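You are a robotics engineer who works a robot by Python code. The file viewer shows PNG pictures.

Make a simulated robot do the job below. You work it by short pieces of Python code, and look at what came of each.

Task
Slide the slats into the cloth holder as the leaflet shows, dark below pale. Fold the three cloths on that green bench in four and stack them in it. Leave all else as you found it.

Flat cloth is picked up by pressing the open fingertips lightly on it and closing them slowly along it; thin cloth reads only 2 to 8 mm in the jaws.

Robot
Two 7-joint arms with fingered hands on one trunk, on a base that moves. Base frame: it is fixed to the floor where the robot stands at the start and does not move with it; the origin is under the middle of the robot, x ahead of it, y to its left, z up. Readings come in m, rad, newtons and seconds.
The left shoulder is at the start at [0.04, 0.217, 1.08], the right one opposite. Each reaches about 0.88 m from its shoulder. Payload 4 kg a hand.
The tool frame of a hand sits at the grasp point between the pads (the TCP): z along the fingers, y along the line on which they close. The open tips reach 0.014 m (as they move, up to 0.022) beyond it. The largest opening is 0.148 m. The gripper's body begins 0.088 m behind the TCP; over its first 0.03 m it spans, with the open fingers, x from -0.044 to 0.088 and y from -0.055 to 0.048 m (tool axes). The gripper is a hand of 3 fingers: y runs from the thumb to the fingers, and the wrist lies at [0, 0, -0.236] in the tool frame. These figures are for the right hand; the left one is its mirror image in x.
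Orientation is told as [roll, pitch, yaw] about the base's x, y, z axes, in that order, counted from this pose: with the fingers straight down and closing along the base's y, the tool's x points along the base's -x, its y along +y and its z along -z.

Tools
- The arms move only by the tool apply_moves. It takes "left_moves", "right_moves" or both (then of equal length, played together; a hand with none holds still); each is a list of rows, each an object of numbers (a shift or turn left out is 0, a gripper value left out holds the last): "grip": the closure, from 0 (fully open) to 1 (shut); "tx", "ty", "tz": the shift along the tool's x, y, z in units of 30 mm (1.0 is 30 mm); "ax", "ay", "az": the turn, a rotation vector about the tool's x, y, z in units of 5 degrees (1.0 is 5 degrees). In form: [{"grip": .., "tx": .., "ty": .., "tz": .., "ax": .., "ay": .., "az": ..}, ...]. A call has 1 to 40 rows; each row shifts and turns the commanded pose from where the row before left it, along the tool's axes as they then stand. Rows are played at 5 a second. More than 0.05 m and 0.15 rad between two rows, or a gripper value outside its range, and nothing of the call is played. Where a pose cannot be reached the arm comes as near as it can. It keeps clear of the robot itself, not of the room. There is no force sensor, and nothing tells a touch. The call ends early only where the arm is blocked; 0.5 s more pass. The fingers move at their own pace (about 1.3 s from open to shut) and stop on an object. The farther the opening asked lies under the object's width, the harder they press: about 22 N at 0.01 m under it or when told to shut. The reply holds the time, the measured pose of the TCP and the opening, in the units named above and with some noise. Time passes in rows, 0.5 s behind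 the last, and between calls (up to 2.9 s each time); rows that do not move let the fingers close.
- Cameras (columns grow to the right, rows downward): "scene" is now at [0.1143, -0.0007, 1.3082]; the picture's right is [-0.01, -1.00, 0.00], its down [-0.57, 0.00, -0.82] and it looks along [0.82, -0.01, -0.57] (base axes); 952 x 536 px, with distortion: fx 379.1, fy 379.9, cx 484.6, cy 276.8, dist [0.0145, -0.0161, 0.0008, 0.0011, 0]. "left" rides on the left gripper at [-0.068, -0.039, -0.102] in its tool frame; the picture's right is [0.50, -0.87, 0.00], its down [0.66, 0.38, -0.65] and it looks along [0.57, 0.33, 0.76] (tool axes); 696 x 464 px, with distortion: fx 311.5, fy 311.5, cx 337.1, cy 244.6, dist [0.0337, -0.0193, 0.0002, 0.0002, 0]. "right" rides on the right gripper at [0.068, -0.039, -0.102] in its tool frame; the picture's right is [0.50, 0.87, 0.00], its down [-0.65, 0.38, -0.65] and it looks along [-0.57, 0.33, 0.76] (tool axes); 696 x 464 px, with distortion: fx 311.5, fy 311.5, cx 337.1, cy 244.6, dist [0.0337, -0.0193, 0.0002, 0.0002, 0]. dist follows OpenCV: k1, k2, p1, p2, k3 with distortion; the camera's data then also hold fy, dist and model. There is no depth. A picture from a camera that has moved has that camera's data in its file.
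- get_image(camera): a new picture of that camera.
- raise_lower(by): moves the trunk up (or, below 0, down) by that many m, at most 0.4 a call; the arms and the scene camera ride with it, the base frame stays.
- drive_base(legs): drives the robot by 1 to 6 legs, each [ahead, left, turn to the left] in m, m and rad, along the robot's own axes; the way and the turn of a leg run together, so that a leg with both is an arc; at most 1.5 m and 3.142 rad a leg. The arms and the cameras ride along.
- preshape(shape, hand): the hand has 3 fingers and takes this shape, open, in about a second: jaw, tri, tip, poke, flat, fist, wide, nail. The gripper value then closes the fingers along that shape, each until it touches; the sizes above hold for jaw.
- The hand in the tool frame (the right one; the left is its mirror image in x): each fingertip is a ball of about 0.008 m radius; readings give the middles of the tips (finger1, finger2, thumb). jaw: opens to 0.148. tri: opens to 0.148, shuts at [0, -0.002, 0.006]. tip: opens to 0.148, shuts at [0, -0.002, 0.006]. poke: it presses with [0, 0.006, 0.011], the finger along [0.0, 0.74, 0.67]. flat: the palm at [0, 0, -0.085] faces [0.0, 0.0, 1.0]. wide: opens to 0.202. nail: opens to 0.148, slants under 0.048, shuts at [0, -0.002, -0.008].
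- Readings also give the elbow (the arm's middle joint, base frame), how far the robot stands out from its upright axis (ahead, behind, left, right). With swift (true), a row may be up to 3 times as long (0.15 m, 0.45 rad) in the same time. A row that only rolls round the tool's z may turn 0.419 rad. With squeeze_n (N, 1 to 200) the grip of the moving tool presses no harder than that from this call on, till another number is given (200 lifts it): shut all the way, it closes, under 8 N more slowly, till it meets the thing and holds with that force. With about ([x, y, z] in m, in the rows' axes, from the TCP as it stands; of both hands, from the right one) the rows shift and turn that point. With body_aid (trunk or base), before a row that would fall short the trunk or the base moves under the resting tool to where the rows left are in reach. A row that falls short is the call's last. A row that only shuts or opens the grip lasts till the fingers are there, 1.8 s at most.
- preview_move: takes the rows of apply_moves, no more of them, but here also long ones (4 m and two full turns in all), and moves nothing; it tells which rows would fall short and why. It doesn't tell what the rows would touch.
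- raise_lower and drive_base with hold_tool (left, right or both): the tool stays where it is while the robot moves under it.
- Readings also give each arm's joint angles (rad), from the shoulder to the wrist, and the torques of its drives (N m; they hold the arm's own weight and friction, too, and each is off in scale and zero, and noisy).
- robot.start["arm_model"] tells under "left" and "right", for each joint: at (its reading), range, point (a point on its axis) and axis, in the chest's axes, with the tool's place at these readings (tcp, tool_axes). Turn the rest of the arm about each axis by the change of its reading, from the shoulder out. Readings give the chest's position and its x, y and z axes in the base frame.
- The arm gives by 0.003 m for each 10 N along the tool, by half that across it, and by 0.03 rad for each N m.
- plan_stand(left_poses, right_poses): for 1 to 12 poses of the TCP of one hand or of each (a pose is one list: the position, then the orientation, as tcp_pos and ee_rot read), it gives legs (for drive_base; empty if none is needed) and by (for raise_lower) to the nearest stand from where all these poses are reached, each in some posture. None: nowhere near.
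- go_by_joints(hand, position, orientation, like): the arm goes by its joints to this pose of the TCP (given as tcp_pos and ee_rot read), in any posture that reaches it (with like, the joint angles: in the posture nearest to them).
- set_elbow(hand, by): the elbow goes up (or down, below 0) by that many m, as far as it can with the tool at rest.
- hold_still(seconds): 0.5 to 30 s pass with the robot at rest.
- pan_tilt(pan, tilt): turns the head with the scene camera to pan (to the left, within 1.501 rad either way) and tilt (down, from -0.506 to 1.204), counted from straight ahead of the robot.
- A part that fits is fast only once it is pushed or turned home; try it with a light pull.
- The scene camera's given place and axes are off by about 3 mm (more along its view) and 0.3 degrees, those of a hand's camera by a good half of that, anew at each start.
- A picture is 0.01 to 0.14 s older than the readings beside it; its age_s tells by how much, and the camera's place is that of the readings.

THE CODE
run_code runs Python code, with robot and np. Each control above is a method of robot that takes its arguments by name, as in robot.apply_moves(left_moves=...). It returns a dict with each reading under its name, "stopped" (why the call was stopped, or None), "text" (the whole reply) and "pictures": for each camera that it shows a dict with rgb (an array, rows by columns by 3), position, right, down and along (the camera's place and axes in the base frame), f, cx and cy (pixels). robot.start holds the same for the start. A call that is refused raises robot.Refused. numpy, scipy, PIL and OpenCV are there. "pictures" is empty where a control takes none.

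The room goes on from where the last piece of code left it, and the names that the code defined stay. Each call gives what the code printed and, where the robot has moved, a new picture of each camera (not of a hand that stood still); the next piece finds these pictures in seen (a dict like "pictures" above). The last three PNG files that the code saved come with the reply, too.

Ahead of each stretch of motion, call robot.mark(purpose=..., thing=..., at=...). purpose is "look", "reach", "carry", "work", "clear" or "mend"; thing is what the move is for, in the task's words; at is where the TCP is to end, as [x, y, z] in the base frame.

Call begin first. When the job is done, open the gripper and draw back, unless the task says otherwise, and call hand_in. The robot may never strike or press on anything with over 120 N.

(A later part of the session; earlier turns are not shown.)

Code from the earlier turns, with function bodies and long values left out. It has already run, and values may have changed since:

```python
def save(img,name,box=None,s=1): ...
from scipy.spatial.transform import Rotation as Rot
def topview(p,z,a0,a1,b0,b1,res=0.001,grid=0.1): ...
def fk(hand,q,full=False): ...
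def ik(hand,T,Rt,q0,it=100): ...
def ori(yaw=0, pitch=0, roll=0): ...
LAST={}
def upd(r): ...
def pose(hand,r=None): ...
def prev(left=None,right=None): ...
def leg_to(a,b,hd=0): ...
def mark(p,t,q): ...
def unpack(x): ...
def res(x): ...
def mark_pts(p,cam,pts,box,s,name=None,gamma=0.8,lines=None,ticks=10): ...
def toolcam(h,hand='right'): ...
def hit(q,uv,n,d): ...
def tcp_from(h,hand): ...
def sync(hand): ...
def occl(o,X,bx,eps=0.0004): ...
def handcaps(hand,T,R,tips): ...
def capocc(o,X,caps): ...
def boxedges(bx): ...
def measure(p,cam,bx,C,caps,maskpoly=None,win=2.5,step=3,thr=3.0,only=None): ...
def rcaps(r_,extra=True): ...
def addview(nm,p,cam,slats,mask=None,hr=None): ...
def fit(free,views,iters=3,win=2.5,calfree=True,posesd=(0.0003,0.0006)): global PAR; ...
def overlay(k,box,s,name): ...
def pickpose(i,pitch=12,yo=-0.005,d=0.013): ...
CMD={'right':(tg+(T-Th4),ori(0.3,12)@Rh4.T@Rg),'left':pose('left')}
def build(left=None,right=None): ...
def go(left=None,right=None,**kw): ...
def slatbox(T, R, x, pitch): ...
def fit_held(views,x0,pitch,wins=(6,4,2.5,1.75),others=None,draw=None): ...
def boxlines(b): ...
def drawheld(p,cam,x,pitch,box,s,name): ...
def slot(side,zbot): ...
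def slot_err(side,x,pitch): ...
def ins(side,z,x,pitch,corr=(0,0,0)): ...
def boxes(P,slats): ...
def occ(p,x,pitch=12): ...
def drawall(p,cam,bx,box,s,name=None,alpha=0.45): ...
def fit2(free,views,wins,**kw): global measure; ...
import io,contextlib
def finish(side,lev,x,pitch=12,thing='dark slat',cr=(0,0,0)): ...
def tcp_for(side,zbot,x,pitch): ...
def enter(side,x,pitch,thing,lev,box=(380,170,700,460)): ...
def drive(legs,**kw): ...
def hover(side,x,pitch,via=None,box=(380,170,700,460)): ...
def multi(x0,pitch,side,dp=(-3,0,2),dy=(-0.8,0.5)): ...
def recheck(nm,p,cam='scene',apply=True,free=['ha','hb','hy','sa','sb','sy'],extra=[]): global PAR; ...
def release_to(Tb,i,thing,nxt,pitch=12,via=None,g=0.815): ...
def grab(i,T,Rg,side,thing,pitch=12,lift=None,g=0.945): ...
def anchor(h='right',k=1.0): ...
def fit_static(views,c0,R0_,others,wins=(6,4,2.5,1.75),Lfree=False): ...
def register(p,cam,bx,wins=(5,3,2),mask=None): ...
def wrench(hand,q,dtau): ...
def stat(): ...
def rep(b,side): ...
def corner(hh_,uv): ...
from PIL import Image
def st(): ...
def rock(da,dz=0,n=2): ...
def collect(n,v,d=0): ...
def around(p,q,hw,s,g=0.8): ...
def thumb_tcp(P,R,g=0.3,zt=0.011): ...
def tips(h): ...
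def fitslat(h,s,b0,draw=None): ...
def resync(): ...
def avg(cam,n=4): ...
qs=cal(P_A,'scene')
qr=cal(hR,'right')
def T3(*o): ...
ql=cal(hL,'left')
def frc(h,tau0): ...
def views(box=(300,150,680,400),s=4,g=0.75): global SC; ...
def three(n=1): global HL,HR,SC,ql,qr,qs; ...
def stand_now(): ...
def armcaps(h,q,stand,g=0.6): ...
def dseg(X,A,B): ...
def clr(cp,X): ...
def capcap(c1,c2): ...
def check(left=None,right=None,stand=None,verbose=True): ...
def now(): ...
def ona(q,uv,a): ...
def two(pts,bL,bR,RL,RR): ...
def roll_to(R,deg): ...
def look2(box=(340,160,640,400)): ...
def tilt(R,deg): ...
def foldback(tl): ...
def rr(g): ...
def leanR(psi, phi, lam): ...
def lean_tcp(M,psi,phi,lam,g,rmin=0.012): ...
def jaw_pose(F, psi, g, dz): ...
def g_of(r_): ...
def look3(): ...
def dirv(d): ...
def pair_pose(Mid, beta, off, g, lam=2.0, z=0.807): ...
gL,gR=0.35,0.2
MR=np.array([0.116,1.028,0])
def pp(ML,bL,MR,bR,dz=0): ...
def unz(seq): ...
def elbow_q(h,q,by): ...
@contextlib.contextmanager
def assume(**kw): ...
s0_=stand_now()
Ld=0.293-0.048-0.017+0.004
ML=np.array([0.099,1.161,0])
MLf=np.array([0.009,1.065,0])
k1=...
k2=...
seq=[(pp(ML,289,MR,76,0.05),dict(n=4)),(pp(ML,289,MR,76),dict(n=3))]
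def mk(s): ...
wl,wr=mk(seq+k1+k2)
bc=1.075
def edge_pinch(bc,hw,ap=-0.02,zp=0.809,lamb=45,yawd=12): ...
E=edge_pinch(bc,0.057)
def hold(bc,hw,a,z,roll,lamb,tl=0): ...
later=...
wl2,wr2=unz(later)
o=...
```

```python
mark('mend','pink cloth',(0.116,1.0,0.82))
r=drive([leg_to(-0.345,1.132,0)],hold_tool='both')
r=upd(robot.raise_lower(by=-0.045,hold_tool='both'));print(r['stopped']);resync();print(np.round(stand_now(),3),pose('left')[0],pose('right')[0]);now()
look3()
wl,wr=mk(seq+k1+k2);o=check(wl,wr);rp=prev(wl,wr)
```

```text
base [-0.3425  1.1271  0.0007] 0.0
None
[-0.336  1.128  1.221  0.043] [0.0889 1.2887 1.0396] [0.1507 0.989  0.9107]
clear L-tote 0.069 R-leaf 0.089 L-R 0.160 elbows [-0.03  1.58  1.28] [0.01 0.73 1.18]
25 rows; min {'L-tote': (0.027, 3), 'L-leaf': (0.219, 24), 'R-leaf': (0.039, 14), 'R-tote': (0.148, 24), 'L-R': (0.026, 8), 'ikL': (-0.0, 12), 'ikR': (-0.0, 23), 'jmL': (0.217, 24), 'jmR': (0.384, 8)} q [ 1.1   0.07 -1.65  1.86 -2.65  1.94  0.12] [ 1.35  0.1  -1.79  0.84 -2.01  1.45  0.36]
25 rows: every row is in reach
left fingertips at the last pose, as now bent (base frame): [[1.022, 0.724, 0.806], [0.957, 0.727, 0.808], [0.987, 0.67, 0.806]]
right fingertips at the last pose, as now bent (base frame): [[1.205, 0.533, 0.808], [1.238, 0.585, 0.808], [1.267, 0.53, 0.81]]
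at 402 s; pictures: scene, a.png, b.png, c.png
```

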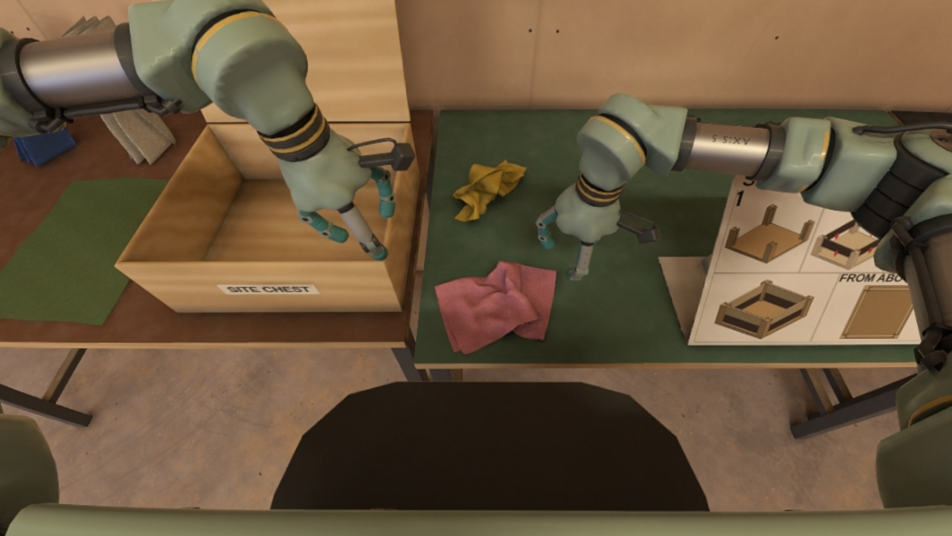

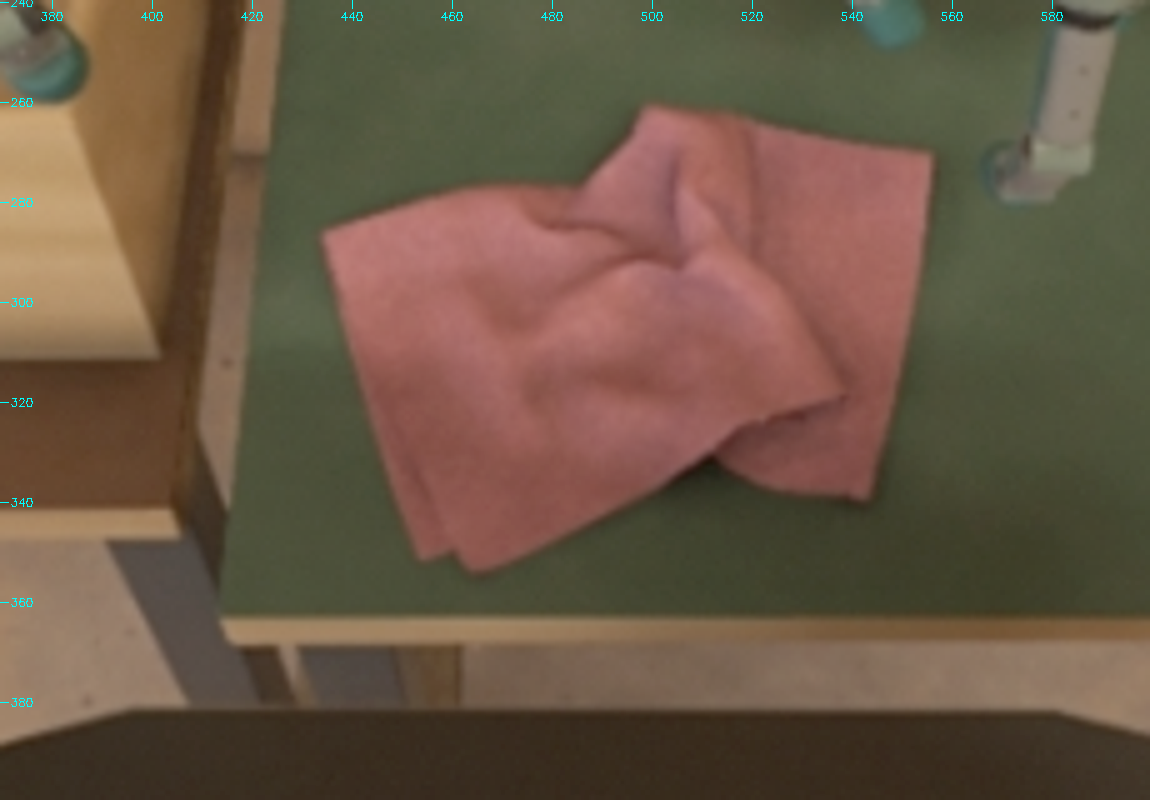

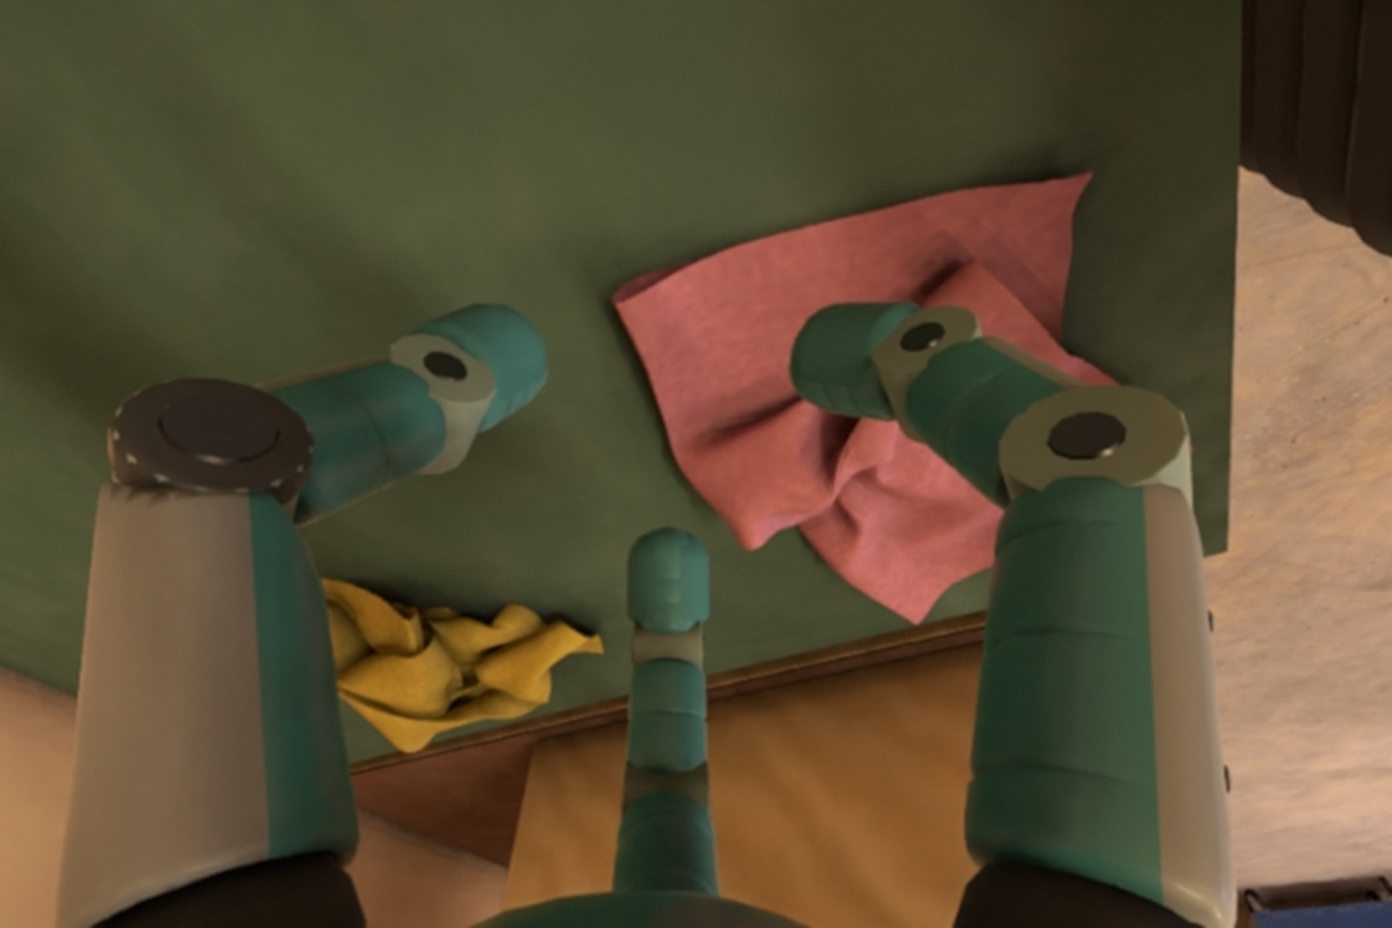

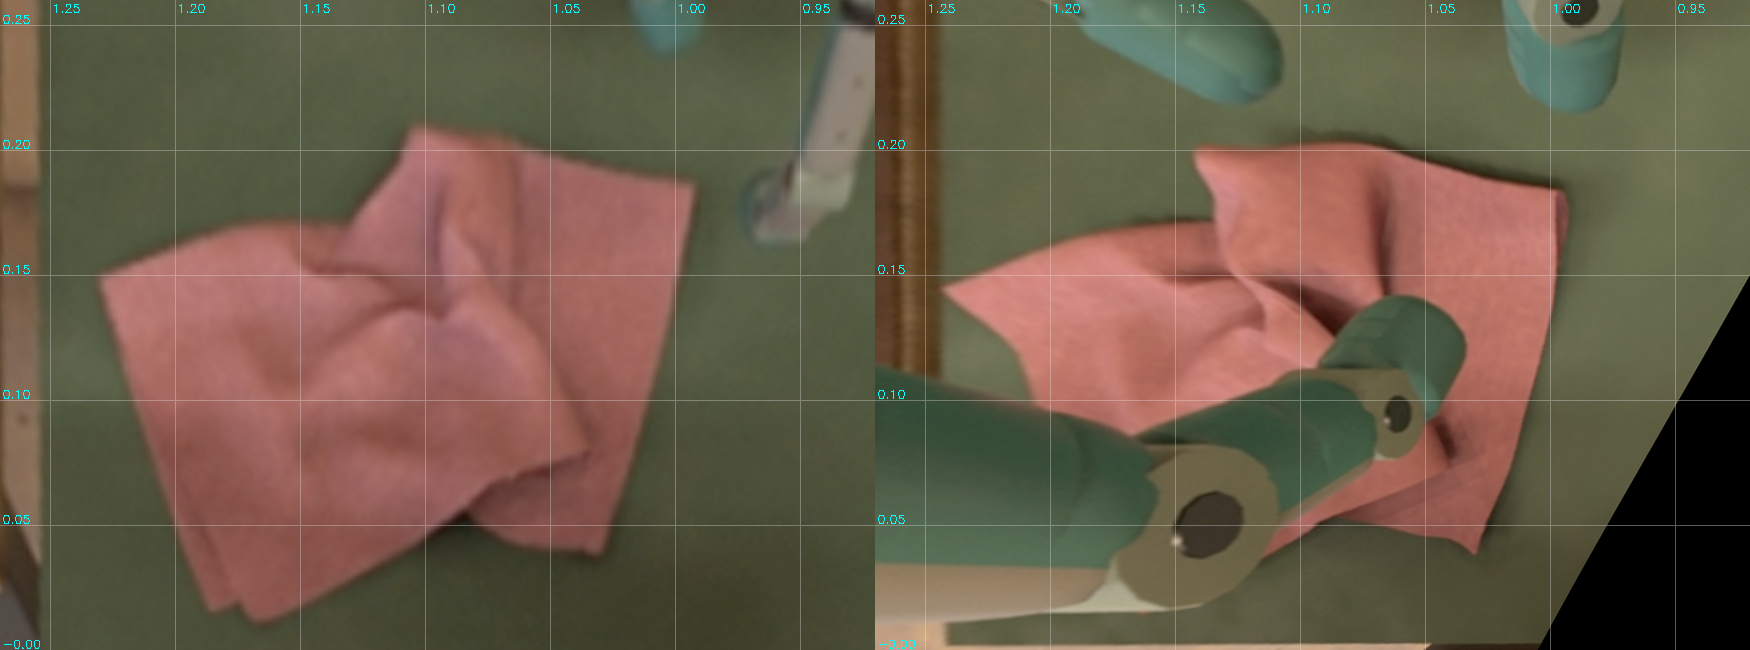

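```python
wl,wr=mk(seq)
r=go(left=wl,right=wr);print(tips('left').round(4),tips('right').round(4))
wl,wr=unz(k1)
mark('mend','pink cloth',wr[-1][0])
r=go(left=wl,right=wr);now();print(tips('left').round(4),tips('right').round(4))
def tv(q_,z=0.805,box=(-0.06,0.33,0.88,1.28),res=0.0005): return (255*(topview(q_,z,*box,res,0.05)/255.)**0.75).astype(np.uint8)
def look4():
    three();save(tv(qs),'a.png',s=1.3);save(np.hstack([tv(ql),tv(qr)]),'b.png')
look4()
```

```text
left [0.0897 1.186  0.8168] [  1.07   1.38 -41.42] gap 0.0961 q [ 1.36  0.34 -1.84  1.78 -2.31  1.57 -1.25]
   err mm [-0.2 -1.3  2.8] deg [-0.18 -0.31 -0.44]
right [0.1048 0.9962 0.8164] [ -1.71  -0.01 -13.91] gap 0.115 q [ 1.19  0.55 -1.59  1.81 -2.49  1.77  2.56]
   err mm [-3.1  0.5  2.2] deg [ 0.27 -0.08  0.09]
[[0.1446 1.1757 0.8106]
 [0.0722 1.2389 0.813 ]
 [0.0527 1.1441 0.8097]] [[0.0564 1.0422 0.8091]
 [0.1688 1.0142 0.8095]
 [0.0889 0.9311 0.812 ]]
left [0.0321 1.1879 0.8163] [  0.87   0.96 -13.15] gap 0.0966 q [ 1.26  0.39 -1.78  2.   -2.48  1.7  -0.66]
   err mm [ 2.4 -3.   2.4] deg [-0.3  -0.72 -0.16]
right [0.2433 0.992  0.8165] [-1.48 -0.08 46.87] gap 0.1185 q [ 1.34  0.35 -1.72  1.19 -2.17  1.52  1.19]
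   err mm [-0.8  1.   2.4] deg [ 0.42  0.33 -0.13]
clear L-tote 0.064 R-leaf 0.041 L-R 0.120 elbows [0.03 1.46 1.11] [0.04 0.81 1.14]
[[ 0.0844  1.2032  0.8102]
 [-0.0084  1.2262  0.8121]
 [ 0.0188  1.1326  0.8101]] [[0.1794 0.9722 0.8093]
 [0.2581 1.0586 0.8093]
 [0.2923 0.9464 0.8118]]
at 407 s; pictures: scene, right, left, a.png, b.png
```

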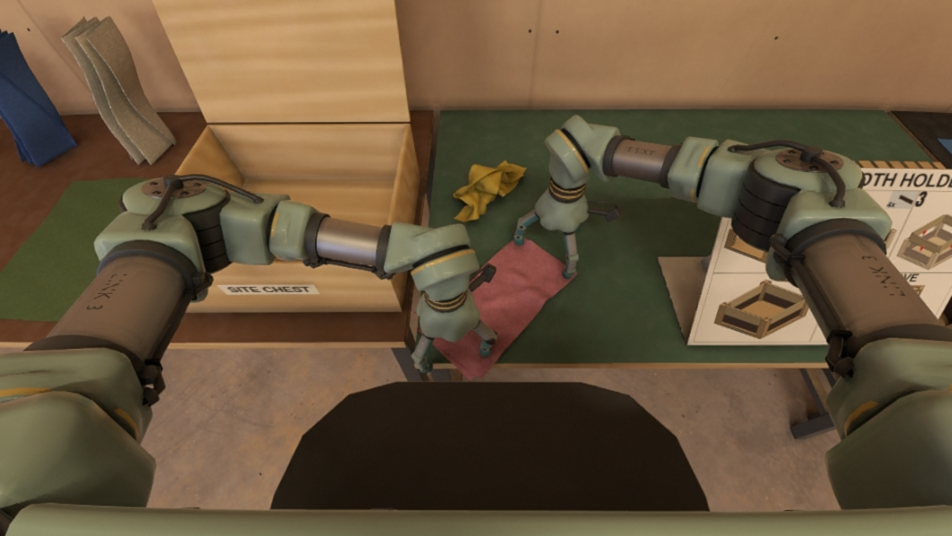

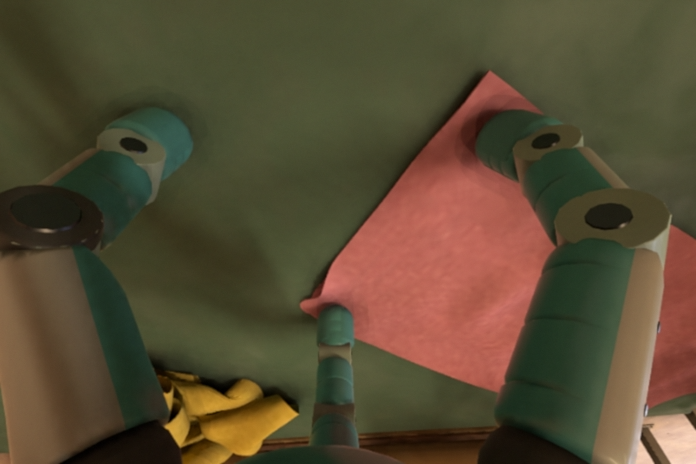

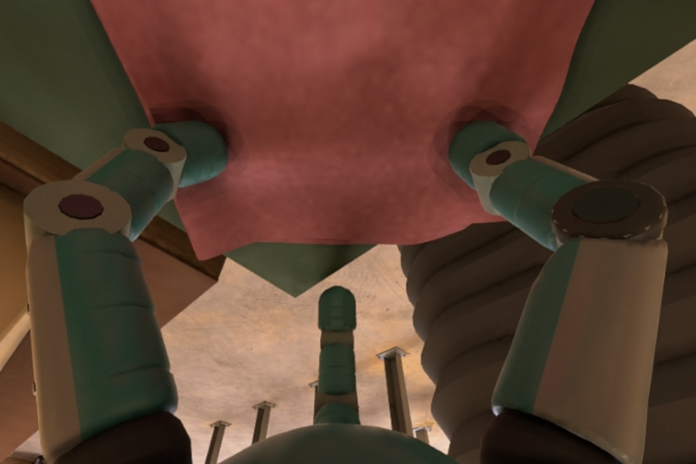

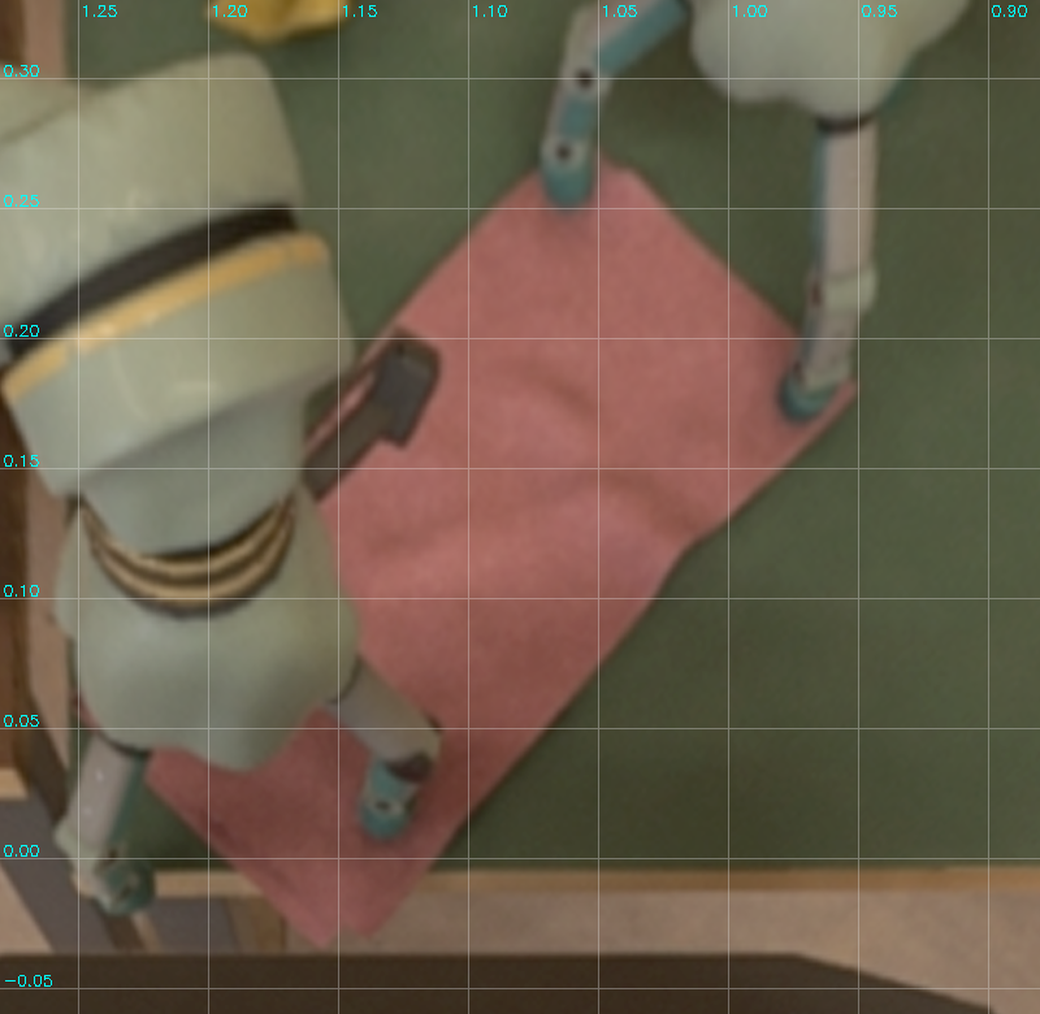

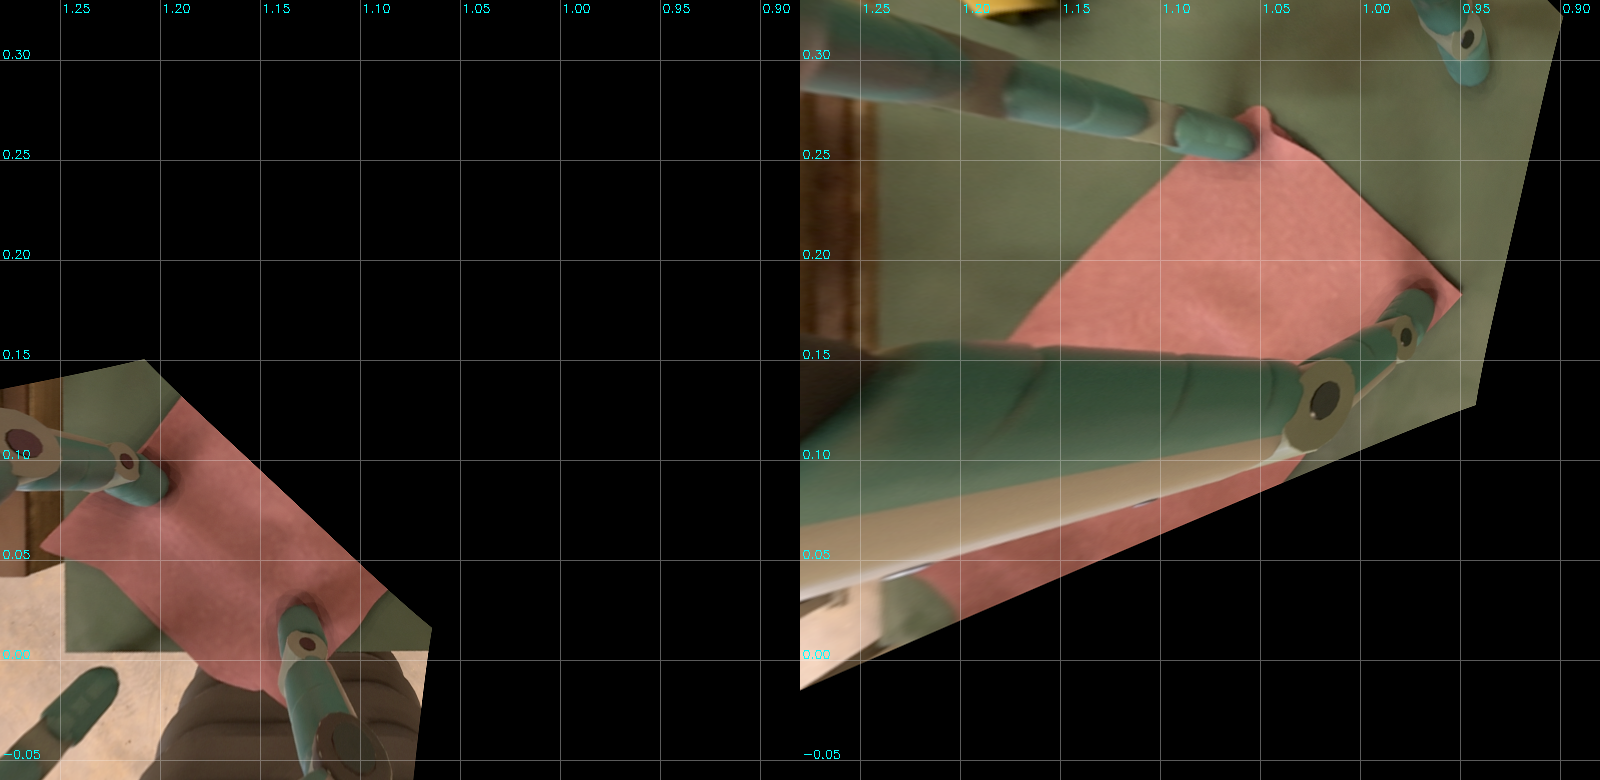

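```python
Ld2=Ld+0.004;bc=1.085
MLf=np.array([0.011,bc,0]);m1=np.array([0.029,1.13,0])
k2=[(pp(m1,339,m1+Ld2*dirv(339),160),dict(n=4)),(pp(MLf,360,MLf+Ld2*dirv(0),181),dict(n=4))]
wl,wr=unz(k2);o=check(wl,wr)
r=go(left=wl,right=wr);now();print(tips('left').round(4),tips('right').round(4));look4()
```

```text
8 rows; min {'L-tote': (0.05, 7), 'L-leaf': (0.238, 7), 'R-leaf': (0.049, 0), 'R-tote': (0.128, 7), 'L-R': (0.048, 7), 'ikL': (-0.0, 0), 'ikR': (-0.0, 3), 'jmL': (0.207, 7), 'jmR': (0.423, 7)} q [ 1.1   0.13 -1.64  1.91 -2.66  1.95  0.1 ] [ 1.34  0.02 -1.77  0.72 -2.02  1.47  0.29]
left [-0.0143  1.083   0.8155] [ 0.84  0.95 30.09] gap 0.0976 q [ 1.16  0.12 -1.7   1.92 -2.6   1.88  0.18]
   err mm [ 2.5 -2.   1.5] deg [ 0.25 -0.75  0.08]
right [0.2817 1.0866 0.8157] [-1.35 -0.06 91.07] gap 0.1193 q [ 1.35  0.03 -1.77  0.73 -2.01  1.48  0.29]
   err mm [1.3 1.1 1.5] deg [0.05 0.65 0.07]
clear L-tote 0.060 R-leaf 0.127 L-R 0.048 elbows [0.03 1.36 1.08] [0.05 0.93 1.14]
[[ 0.0155  1.1315  0.8096]
 [-0.07    1.0832  0.8112]
 [ 0.014   1.0336  0.8093]] [[0.2488 1.0283 0.8085]
 [0.2455 1.1443 0.8087]
 [0.3486 1.0881 0.8109]]
at 409 s; pictures: scene, right, left, a.png, b.png
```

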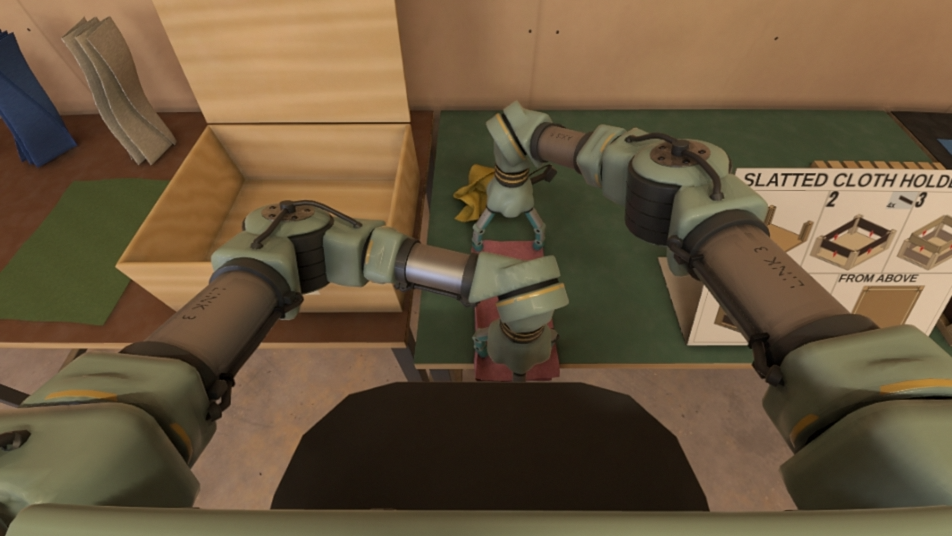

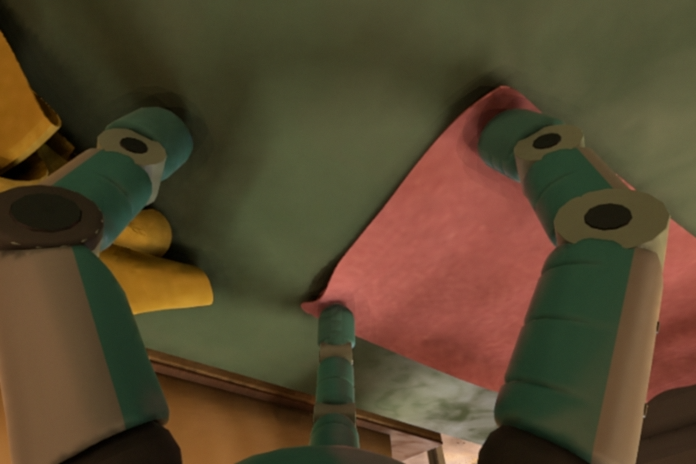

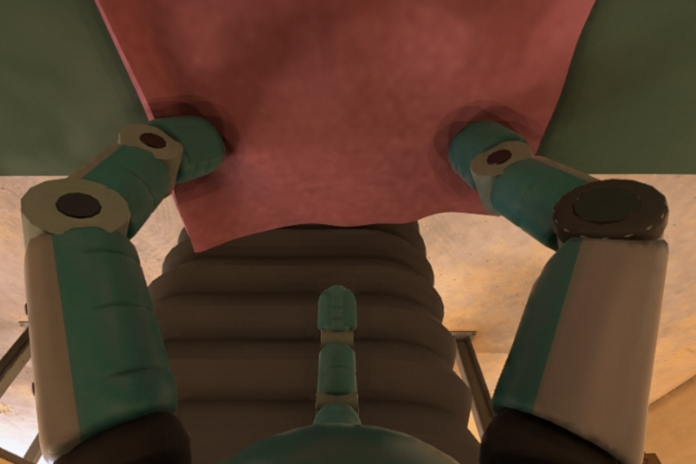

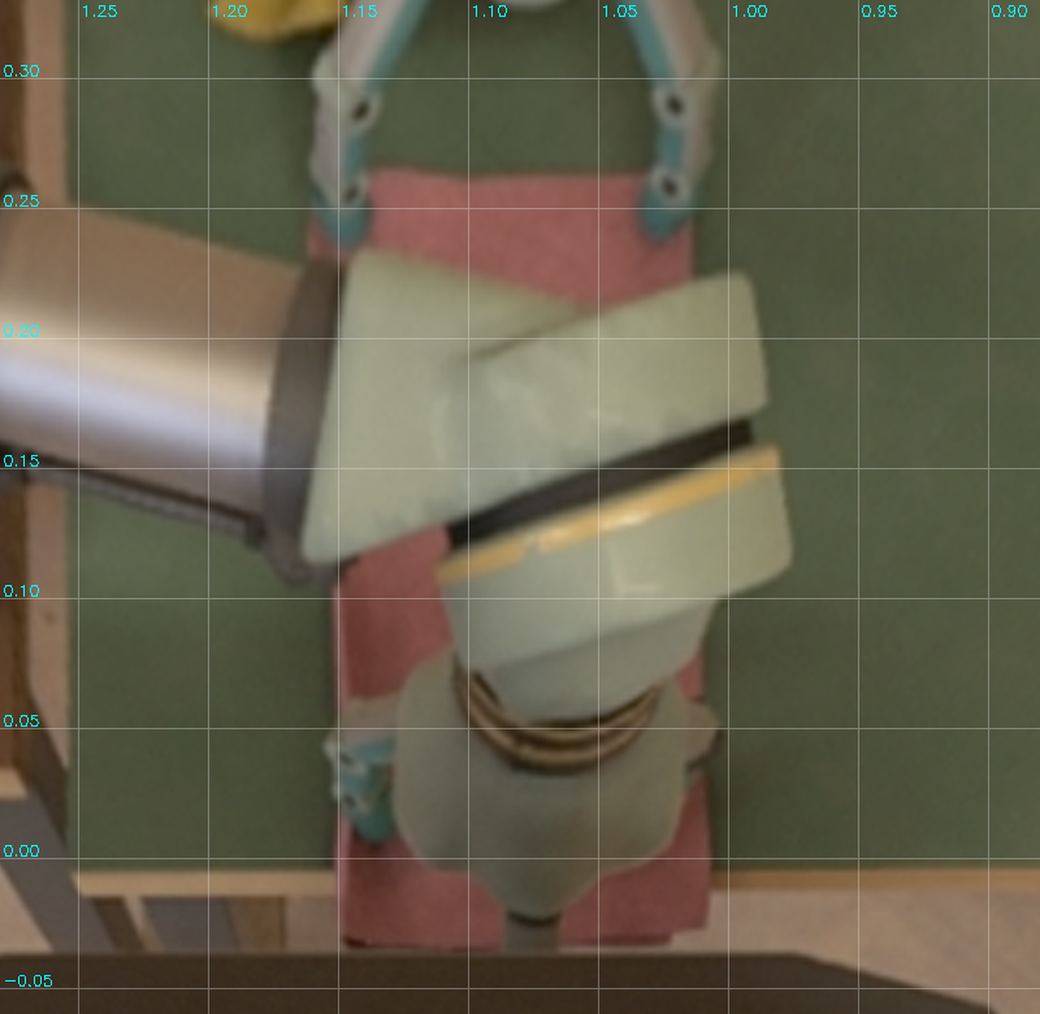

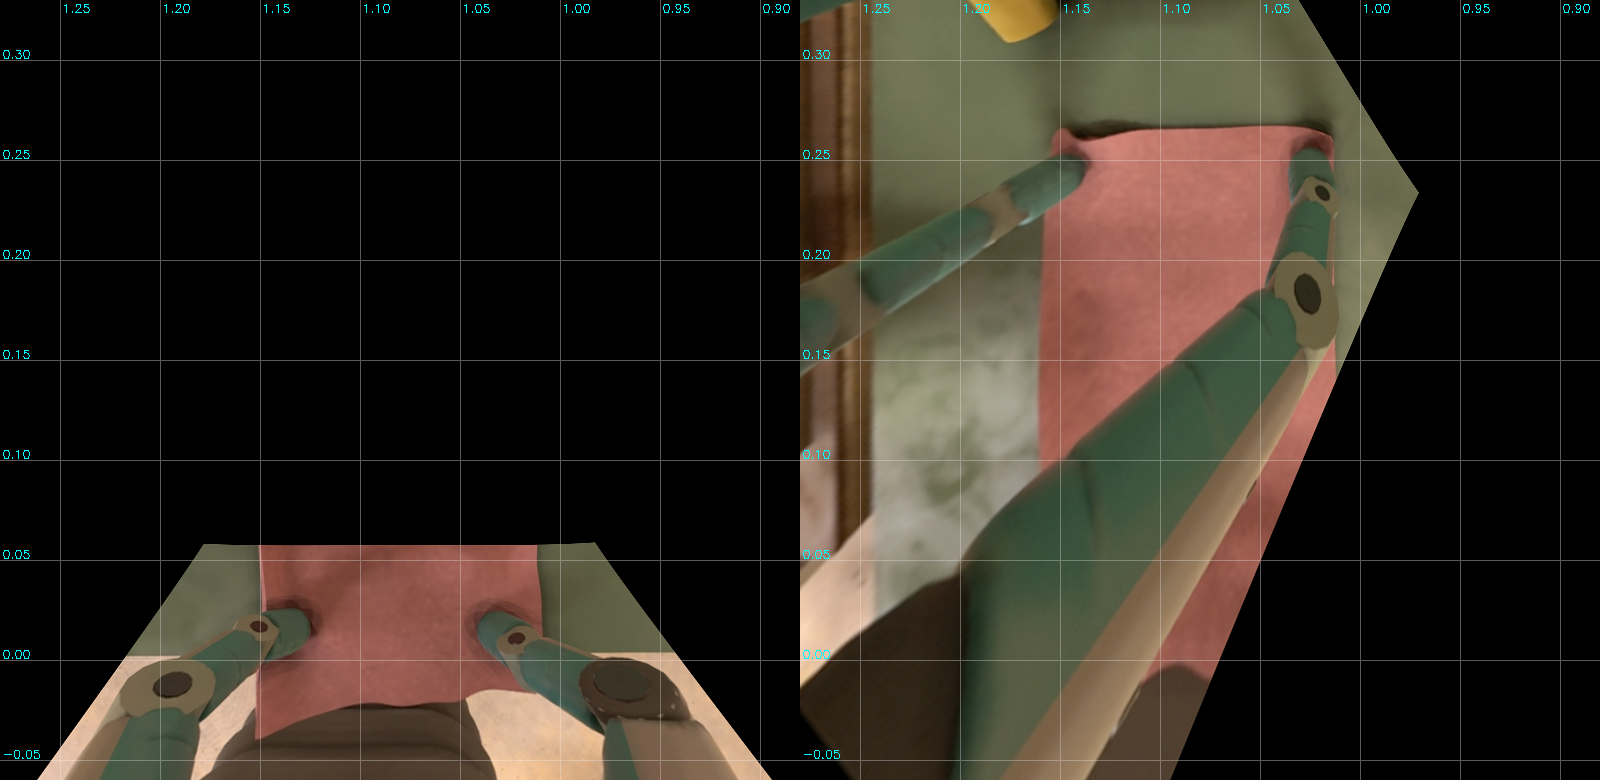

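```python
three(2)
save(SC['rgb'],'a.png',s=1.4) if False else Image.fromarray(SC['rgb']).resize((1428,804),Image.BICUBIC).save('a.png')
Image.fromarray(np.hstack([HL['rgb'],HR['rgb']])).save('b.png')
Image.fromarray(tv(qs,box=(-0.06,0.6,0.75,1.3),res=0.0007)).save('c.png')
print(tips('left').round(3),tips('right').round(3))
```

```text
[[ 0.016  1.131  0.81 ]
 [-0.07   1.083  0.811]
 [ 0.014  1.034  0.809]] [[0.249 1.028 0.809]
 [0.245 1.144 0.809]
 [0.349 1.088 0.811]]
at 409 s; pictures: a.png, b.png, c.png
```

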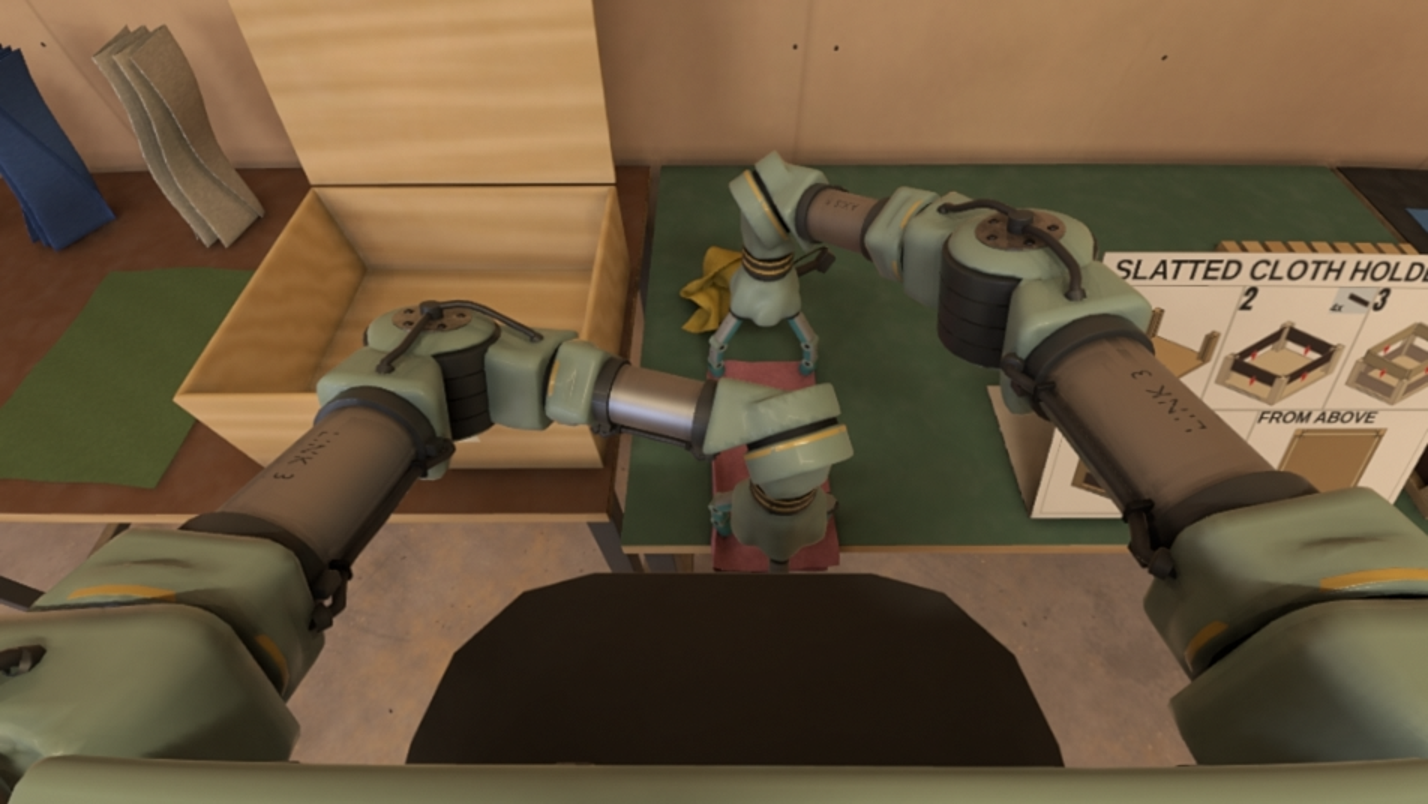

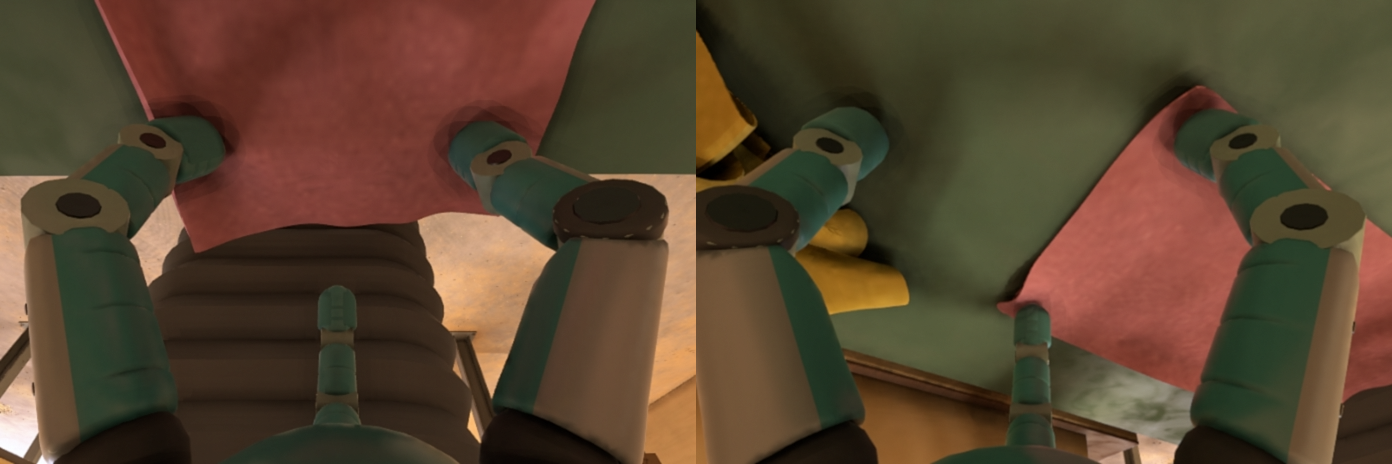

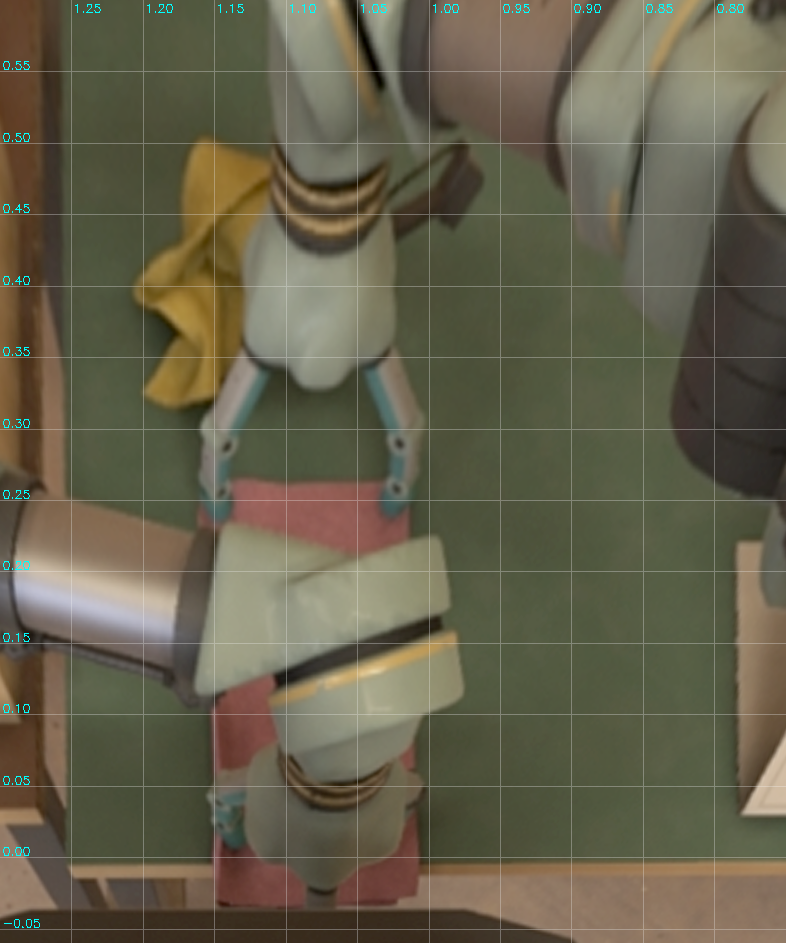

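```python
def tipsat(P,g,h):
    T,R=P;r_=rr(g);return np.array([T+R@np.array(t) for t in [[r_*.866,r_*.5,.006],[-r_*.866,r_*.5,.006],[0,-r_,.006]]])
PL,PR=edge_pinch(1.08,0.055)
print(tipsat(PL,0.7,'left').round(3),tipsat(PR,0.7,'right').round(3))
PL0,PR0=edge_pinch(1.08,0.105,ap=-0.03,zp=0.815)
TL,RL=CMD['left'];TR,RR=CMD['right']
def mid(Ra,Rb,f): return Ra@Rot.from_rotvec(f*Rot.from_matrix(Ra.T@Rb).as_rotvec()).as_matrix()
wl=[(TL+[0,0,0.03],None,dict(n=2)),(np.array([-0.03,1.16,0.88]),mid(RL,PL0[1],0.6),dict(n=7,g=0.7)),(PL0[0],PL0[1],dict(n=6))]
wr=[(TR+[0,0,0.03],None,dict(n=2)),(np.array([0.05,0.98,0.88]),mid(RR,PR0[1],0.6),dict(n=7,g=0.7)),(PR0[0],PR0[1],dict(n=6))]
print(np.degrees(np.linalg.norm(Rot.from_matrix(RL.T@PL0[1]).as_rotvec())),np.degrees(np.linalg.norm(Rot.from_matrix(RR.T@PR0[1]).as_rotvec())))
o=check(wl,wr);print(o.round(3))
print(prev(wl,wr))
```

```text
[[-0.024  1.152  0.783]
 [ 0.009  1.126  0.815]
 [-0.042  1.115  0.815]] [[-0.024  1.008  0.783]
 [-0.042  1.045  0.815]
 [ 0.009  1.034  0.815]]
89.09166676858182 47.29225622303277
15 rows; min {'L-tote': (0.065, 0), 'L-leaf': (0.24, 0), 'R-leaf': (0.057, 4), 'R-tote': (0.128, 1), 'L-R': (0.051, 0), 'ikL': (-0.017, 10), 'ikR': (-0.0, 0), 'jmL': (0.051, 6), 'jmR': (0.258, 11)} q [ 0.6   0.89 -1.35  2.26 -2.56  0.85 -1.33] [ 0.89  1.16 -1.73  2.21 -2.16  0.45  0.6 ]
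[[ 0.065  0.24   0.125  0.128  0.051 -0.    -0.     0.293  0.444]
 [ 0.074  0.241  0.125  0.128  0.052 -0.    -0.     0.312  0.458]
 [ 0.079  0.255  0.085  0.148  0.101 -0.    -0.     0.266  0.64 ]
 [ 0.086  0.27   0.062  0.169  0.083 -0.    -0.     0.215  0.761]
 [ 0.092  0.286  0.057  0.189  0.076 -0.    -0.     0.161  0.722]
 [ 0.098  0.301  0.07   0.209  0.081 -0.    -0.     0.105  0.686]
 [ 0.103  0.317  0.088  0.229  0.091 -0.    -0.     0.051  0.539]
 [ 0.115  0.333  0.085  0.252  0.098 -0.003 -0.     0.051  0.404]
 [ 0.107  0.345  0.069  0.277  0.108 -0.013 -0.     0.051  0.287]
 [ 0.098  0.36   0.066  0.282  0.126 -0.016 -0.     0.051  0.269]
 [ 0.096  0.37   0.064  0.287  0.134 -0.017 -0.     0.051  0.259]
 [ 0.101  0.364  0.062  0.292  0.128 -0.005 -0.     0.051  0.258]
 [ 0.101  0.368  0.06   0.296  0.132 -0.    -0.     0.09   0.265]
 [ 0.097  0.374  0.059  0.3    0.139 -0.    -0.     0.187  0.281]
 [ 0.093  0.379  0.058  0.304  0.146 -0.    -0.     0.252  0.305]]
15 rows: left hand would fall short: row 9, 10, 11, 12, 13, 14, 15 (row 9: joint 4, 5 at its end (1 is at the shoulder); short by 0.006 m and 0.07 rad; another posture of the arm reaches the last pose; with body_aid the robot looks for a place from which the rows are in reach)
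left fingertips at the last pose, as now bent (base frame): [[1.081, 0.773, 0.831], [1.057, 0.846, 0.77], [0.99, 0.808, 0.83]]
right fingertips at the last pose, as now bent (base frame): [[0.901, 0.608, 0.764], [0.909, 0.699, 0.835], [0.992, 0.617, 0.835]]
{'stopped': None, 'text': 'left hand would fall short: row 9, 10, 11, 12, 13, 14, 15 (row 9: joint 4, 5 at its end (1 is at the shoulder); short by 0.006 m and 0.07 rad; another posture of the arm reaches the last pose; with body_aid the robot looks for a place from which the rows are in reach)\nleft fingertips at the last pose, as now bent (base frame): [[1.081, 0.773, 0.831], [1.057, 0.846, 0.77], [0.99, 0.808, 0.83]]\nright fingertips at the last pose, as now bent (base frame): [[0.901, 0.608, 0.764], [0.909, 0.699, 0.835], [0.992, 0.617, 0.835]]', 'left hand would fall short': 'row 9, 10, 11, 12, 13, 14, 15 (row 9: joint 4, 5 at its end (1 is at the shoulder); short by 0.006 m and 0.07 rad; another posture of the arm reaches the last pose; with body_aid the robot looks for a place from which the rows are in reach)', 'left fingertips at the last pose, as now bent (base frame)': [[1.081, 0.773, 0.831], [1.057, 0.846, 0.77], [0.99, 0.808, 0.83]], 'right fingertips at the last pose, as now bent (base frame)': [[0.901, 0.608, 0.764], [0.909, 0.699, 0.835], [0.992, 0.617, 0.835]], 'pictures': {}}
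at 409 s; pictures: scene
```

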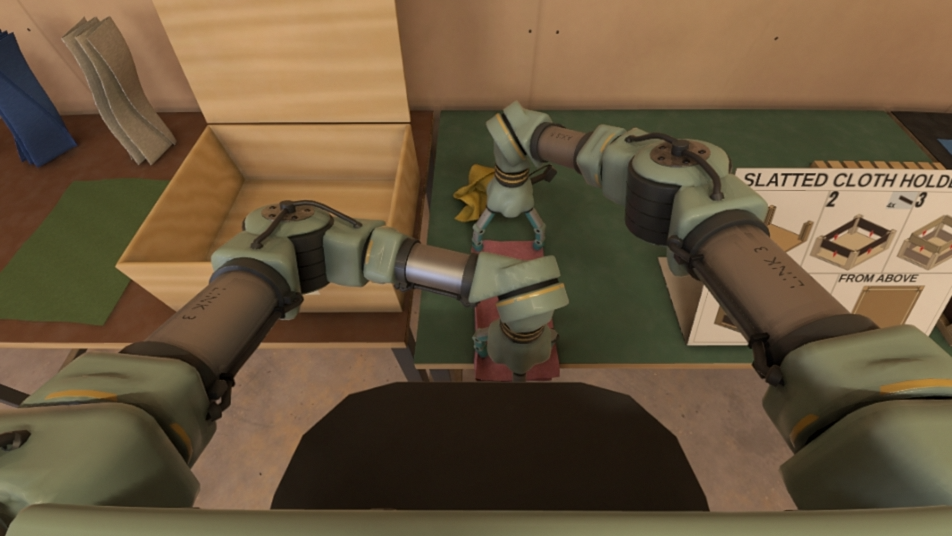

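```python
PL0,PR0=edge_pinch(1.08,0.10,ap=-0.027,zp=0.813)
best=[]
for am,bm,zm,f in [(0.0,1.15,0.85,0.5),(0.01,1.16,0.845,0.6),(0.0,1.18,0.845,0.5),(0.02,1.18,0.85,0.7),(0.02,1.14,0.85,0.7)]:
    wl=[(TL+[0,0,0.02],None,dict(n=2)),(np.array([am,bm,zm]),mid(RL,PL0[1],f),dict(n=8,g=0.7)),(PL0[0],PL0[1],dict(n=6))]
    wr=[(TR+[0,0,0.03],None,dict(n=2)),(np.array([0.03,0.99,0.865]),mid(RR,PR0[1],0.6),dict(n=8,g=0.7)),(PR0[0],PR0[1],dict(n=6))]
    print(am,bm,zm,f);o=check(wl,wr)
```

```text
0.0 1.15 0.85 0.5
16 rows; min {'L-tote': (0.062, 0), 'L-leaf': (0.239, 0), 'R-leaf': (0.057, 4), 'R-tote': (0.128, 1), 'L-R': (0.047, 5), 'ikL': (-0.017, 11), 'ikR': (-0.0, 2), 'jmL': (0.055, 9), 'jmR': (0.234, 10)} q [ 0.75  0.89 -1.54  2.25 -2.61  0.76 -1.17] [ 0.92  1.14 -1.76  2.2  -2.19  0.44  0.65]
0.01 1.16 0.845 0.6
16 rows; min {'L-tote': (0.062, 0), 'L-leaf': (0.239, 0), 'R-leaf': (0.057, 4), 'R-tote': (0.128, 1), 'L-R': (0.049, 5), 'ikL': (-0.003, 10), 'ikR': (-0.0, 2), 'jmL': (0.03, 11), 'jmR': (0.234, 10)} q [ 0.83  0.88 -1.65  2.25 -2.65  0.71 -1.07] [ 0.92  1.14 -1.76  2.2  -2.19  0.44  0.65]
0.0 1.18 0.845 0.5
16 rows; min {'L-tote': (0.062, 0), 'L-leaf': (0.239, 0), 'R-leaf': (0.057, 4), 'R-tote': (0.128, 1), 'L-R': (0.053, 0), 'ikL': (-0.008, 11), 'ikR': (-0.0, 2), 'jmL': (0.06, 9), 'jmR': (0.234, 10)} q [ 0.69  0.88 -1.46  2.25 -2.58  0.8  -1.24] [ 0.92  1.14 -1.76  2.2  -2.19  0.44  0.65]
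0.02 1.18 0.85 0.7
16 rows; min {'L-tote': (0.059, 9), 'L-leaf': (0.239, 0), 'R-leaf': (0.057, 4), 'R-tote': (0.128, 1), 'L-R': (0.053, 0), 'ikL': (-0.0, 1), 'ikR': (-0.0, 2), 'jmL': (0.037, 13), 'jmR': (0.234, 10)} q [ 1.05  0.85 -1.93  2.25 -2.82  0.59 -0.75] [ 0.92  1.14 -1.76  2.2  -2.19  0.44  0.65]
0.02 1.14 0.85 0.7
16 rows; min {'L-tote': (0.062, 0), 'L-leaf': (0.239, 0), 'R-leaf': (0.057, 4), 'R-tote': (0.128, 1), 'L-R': (0.045, 5), 'ikL': (-0.0, 1), 'ikR': (-0.0, 2), 'jmL': (0.042, 12), 'jmR': (0.234, 10)} q [ 1.02  0.86 -1.89  2.25 -2.79  0.61 -0.8 ] [ 0.92  1.14 -1.76  2.2  -2.19  0.44  0.65]
at 409 s; pictures: none, as the robot has not moved
```

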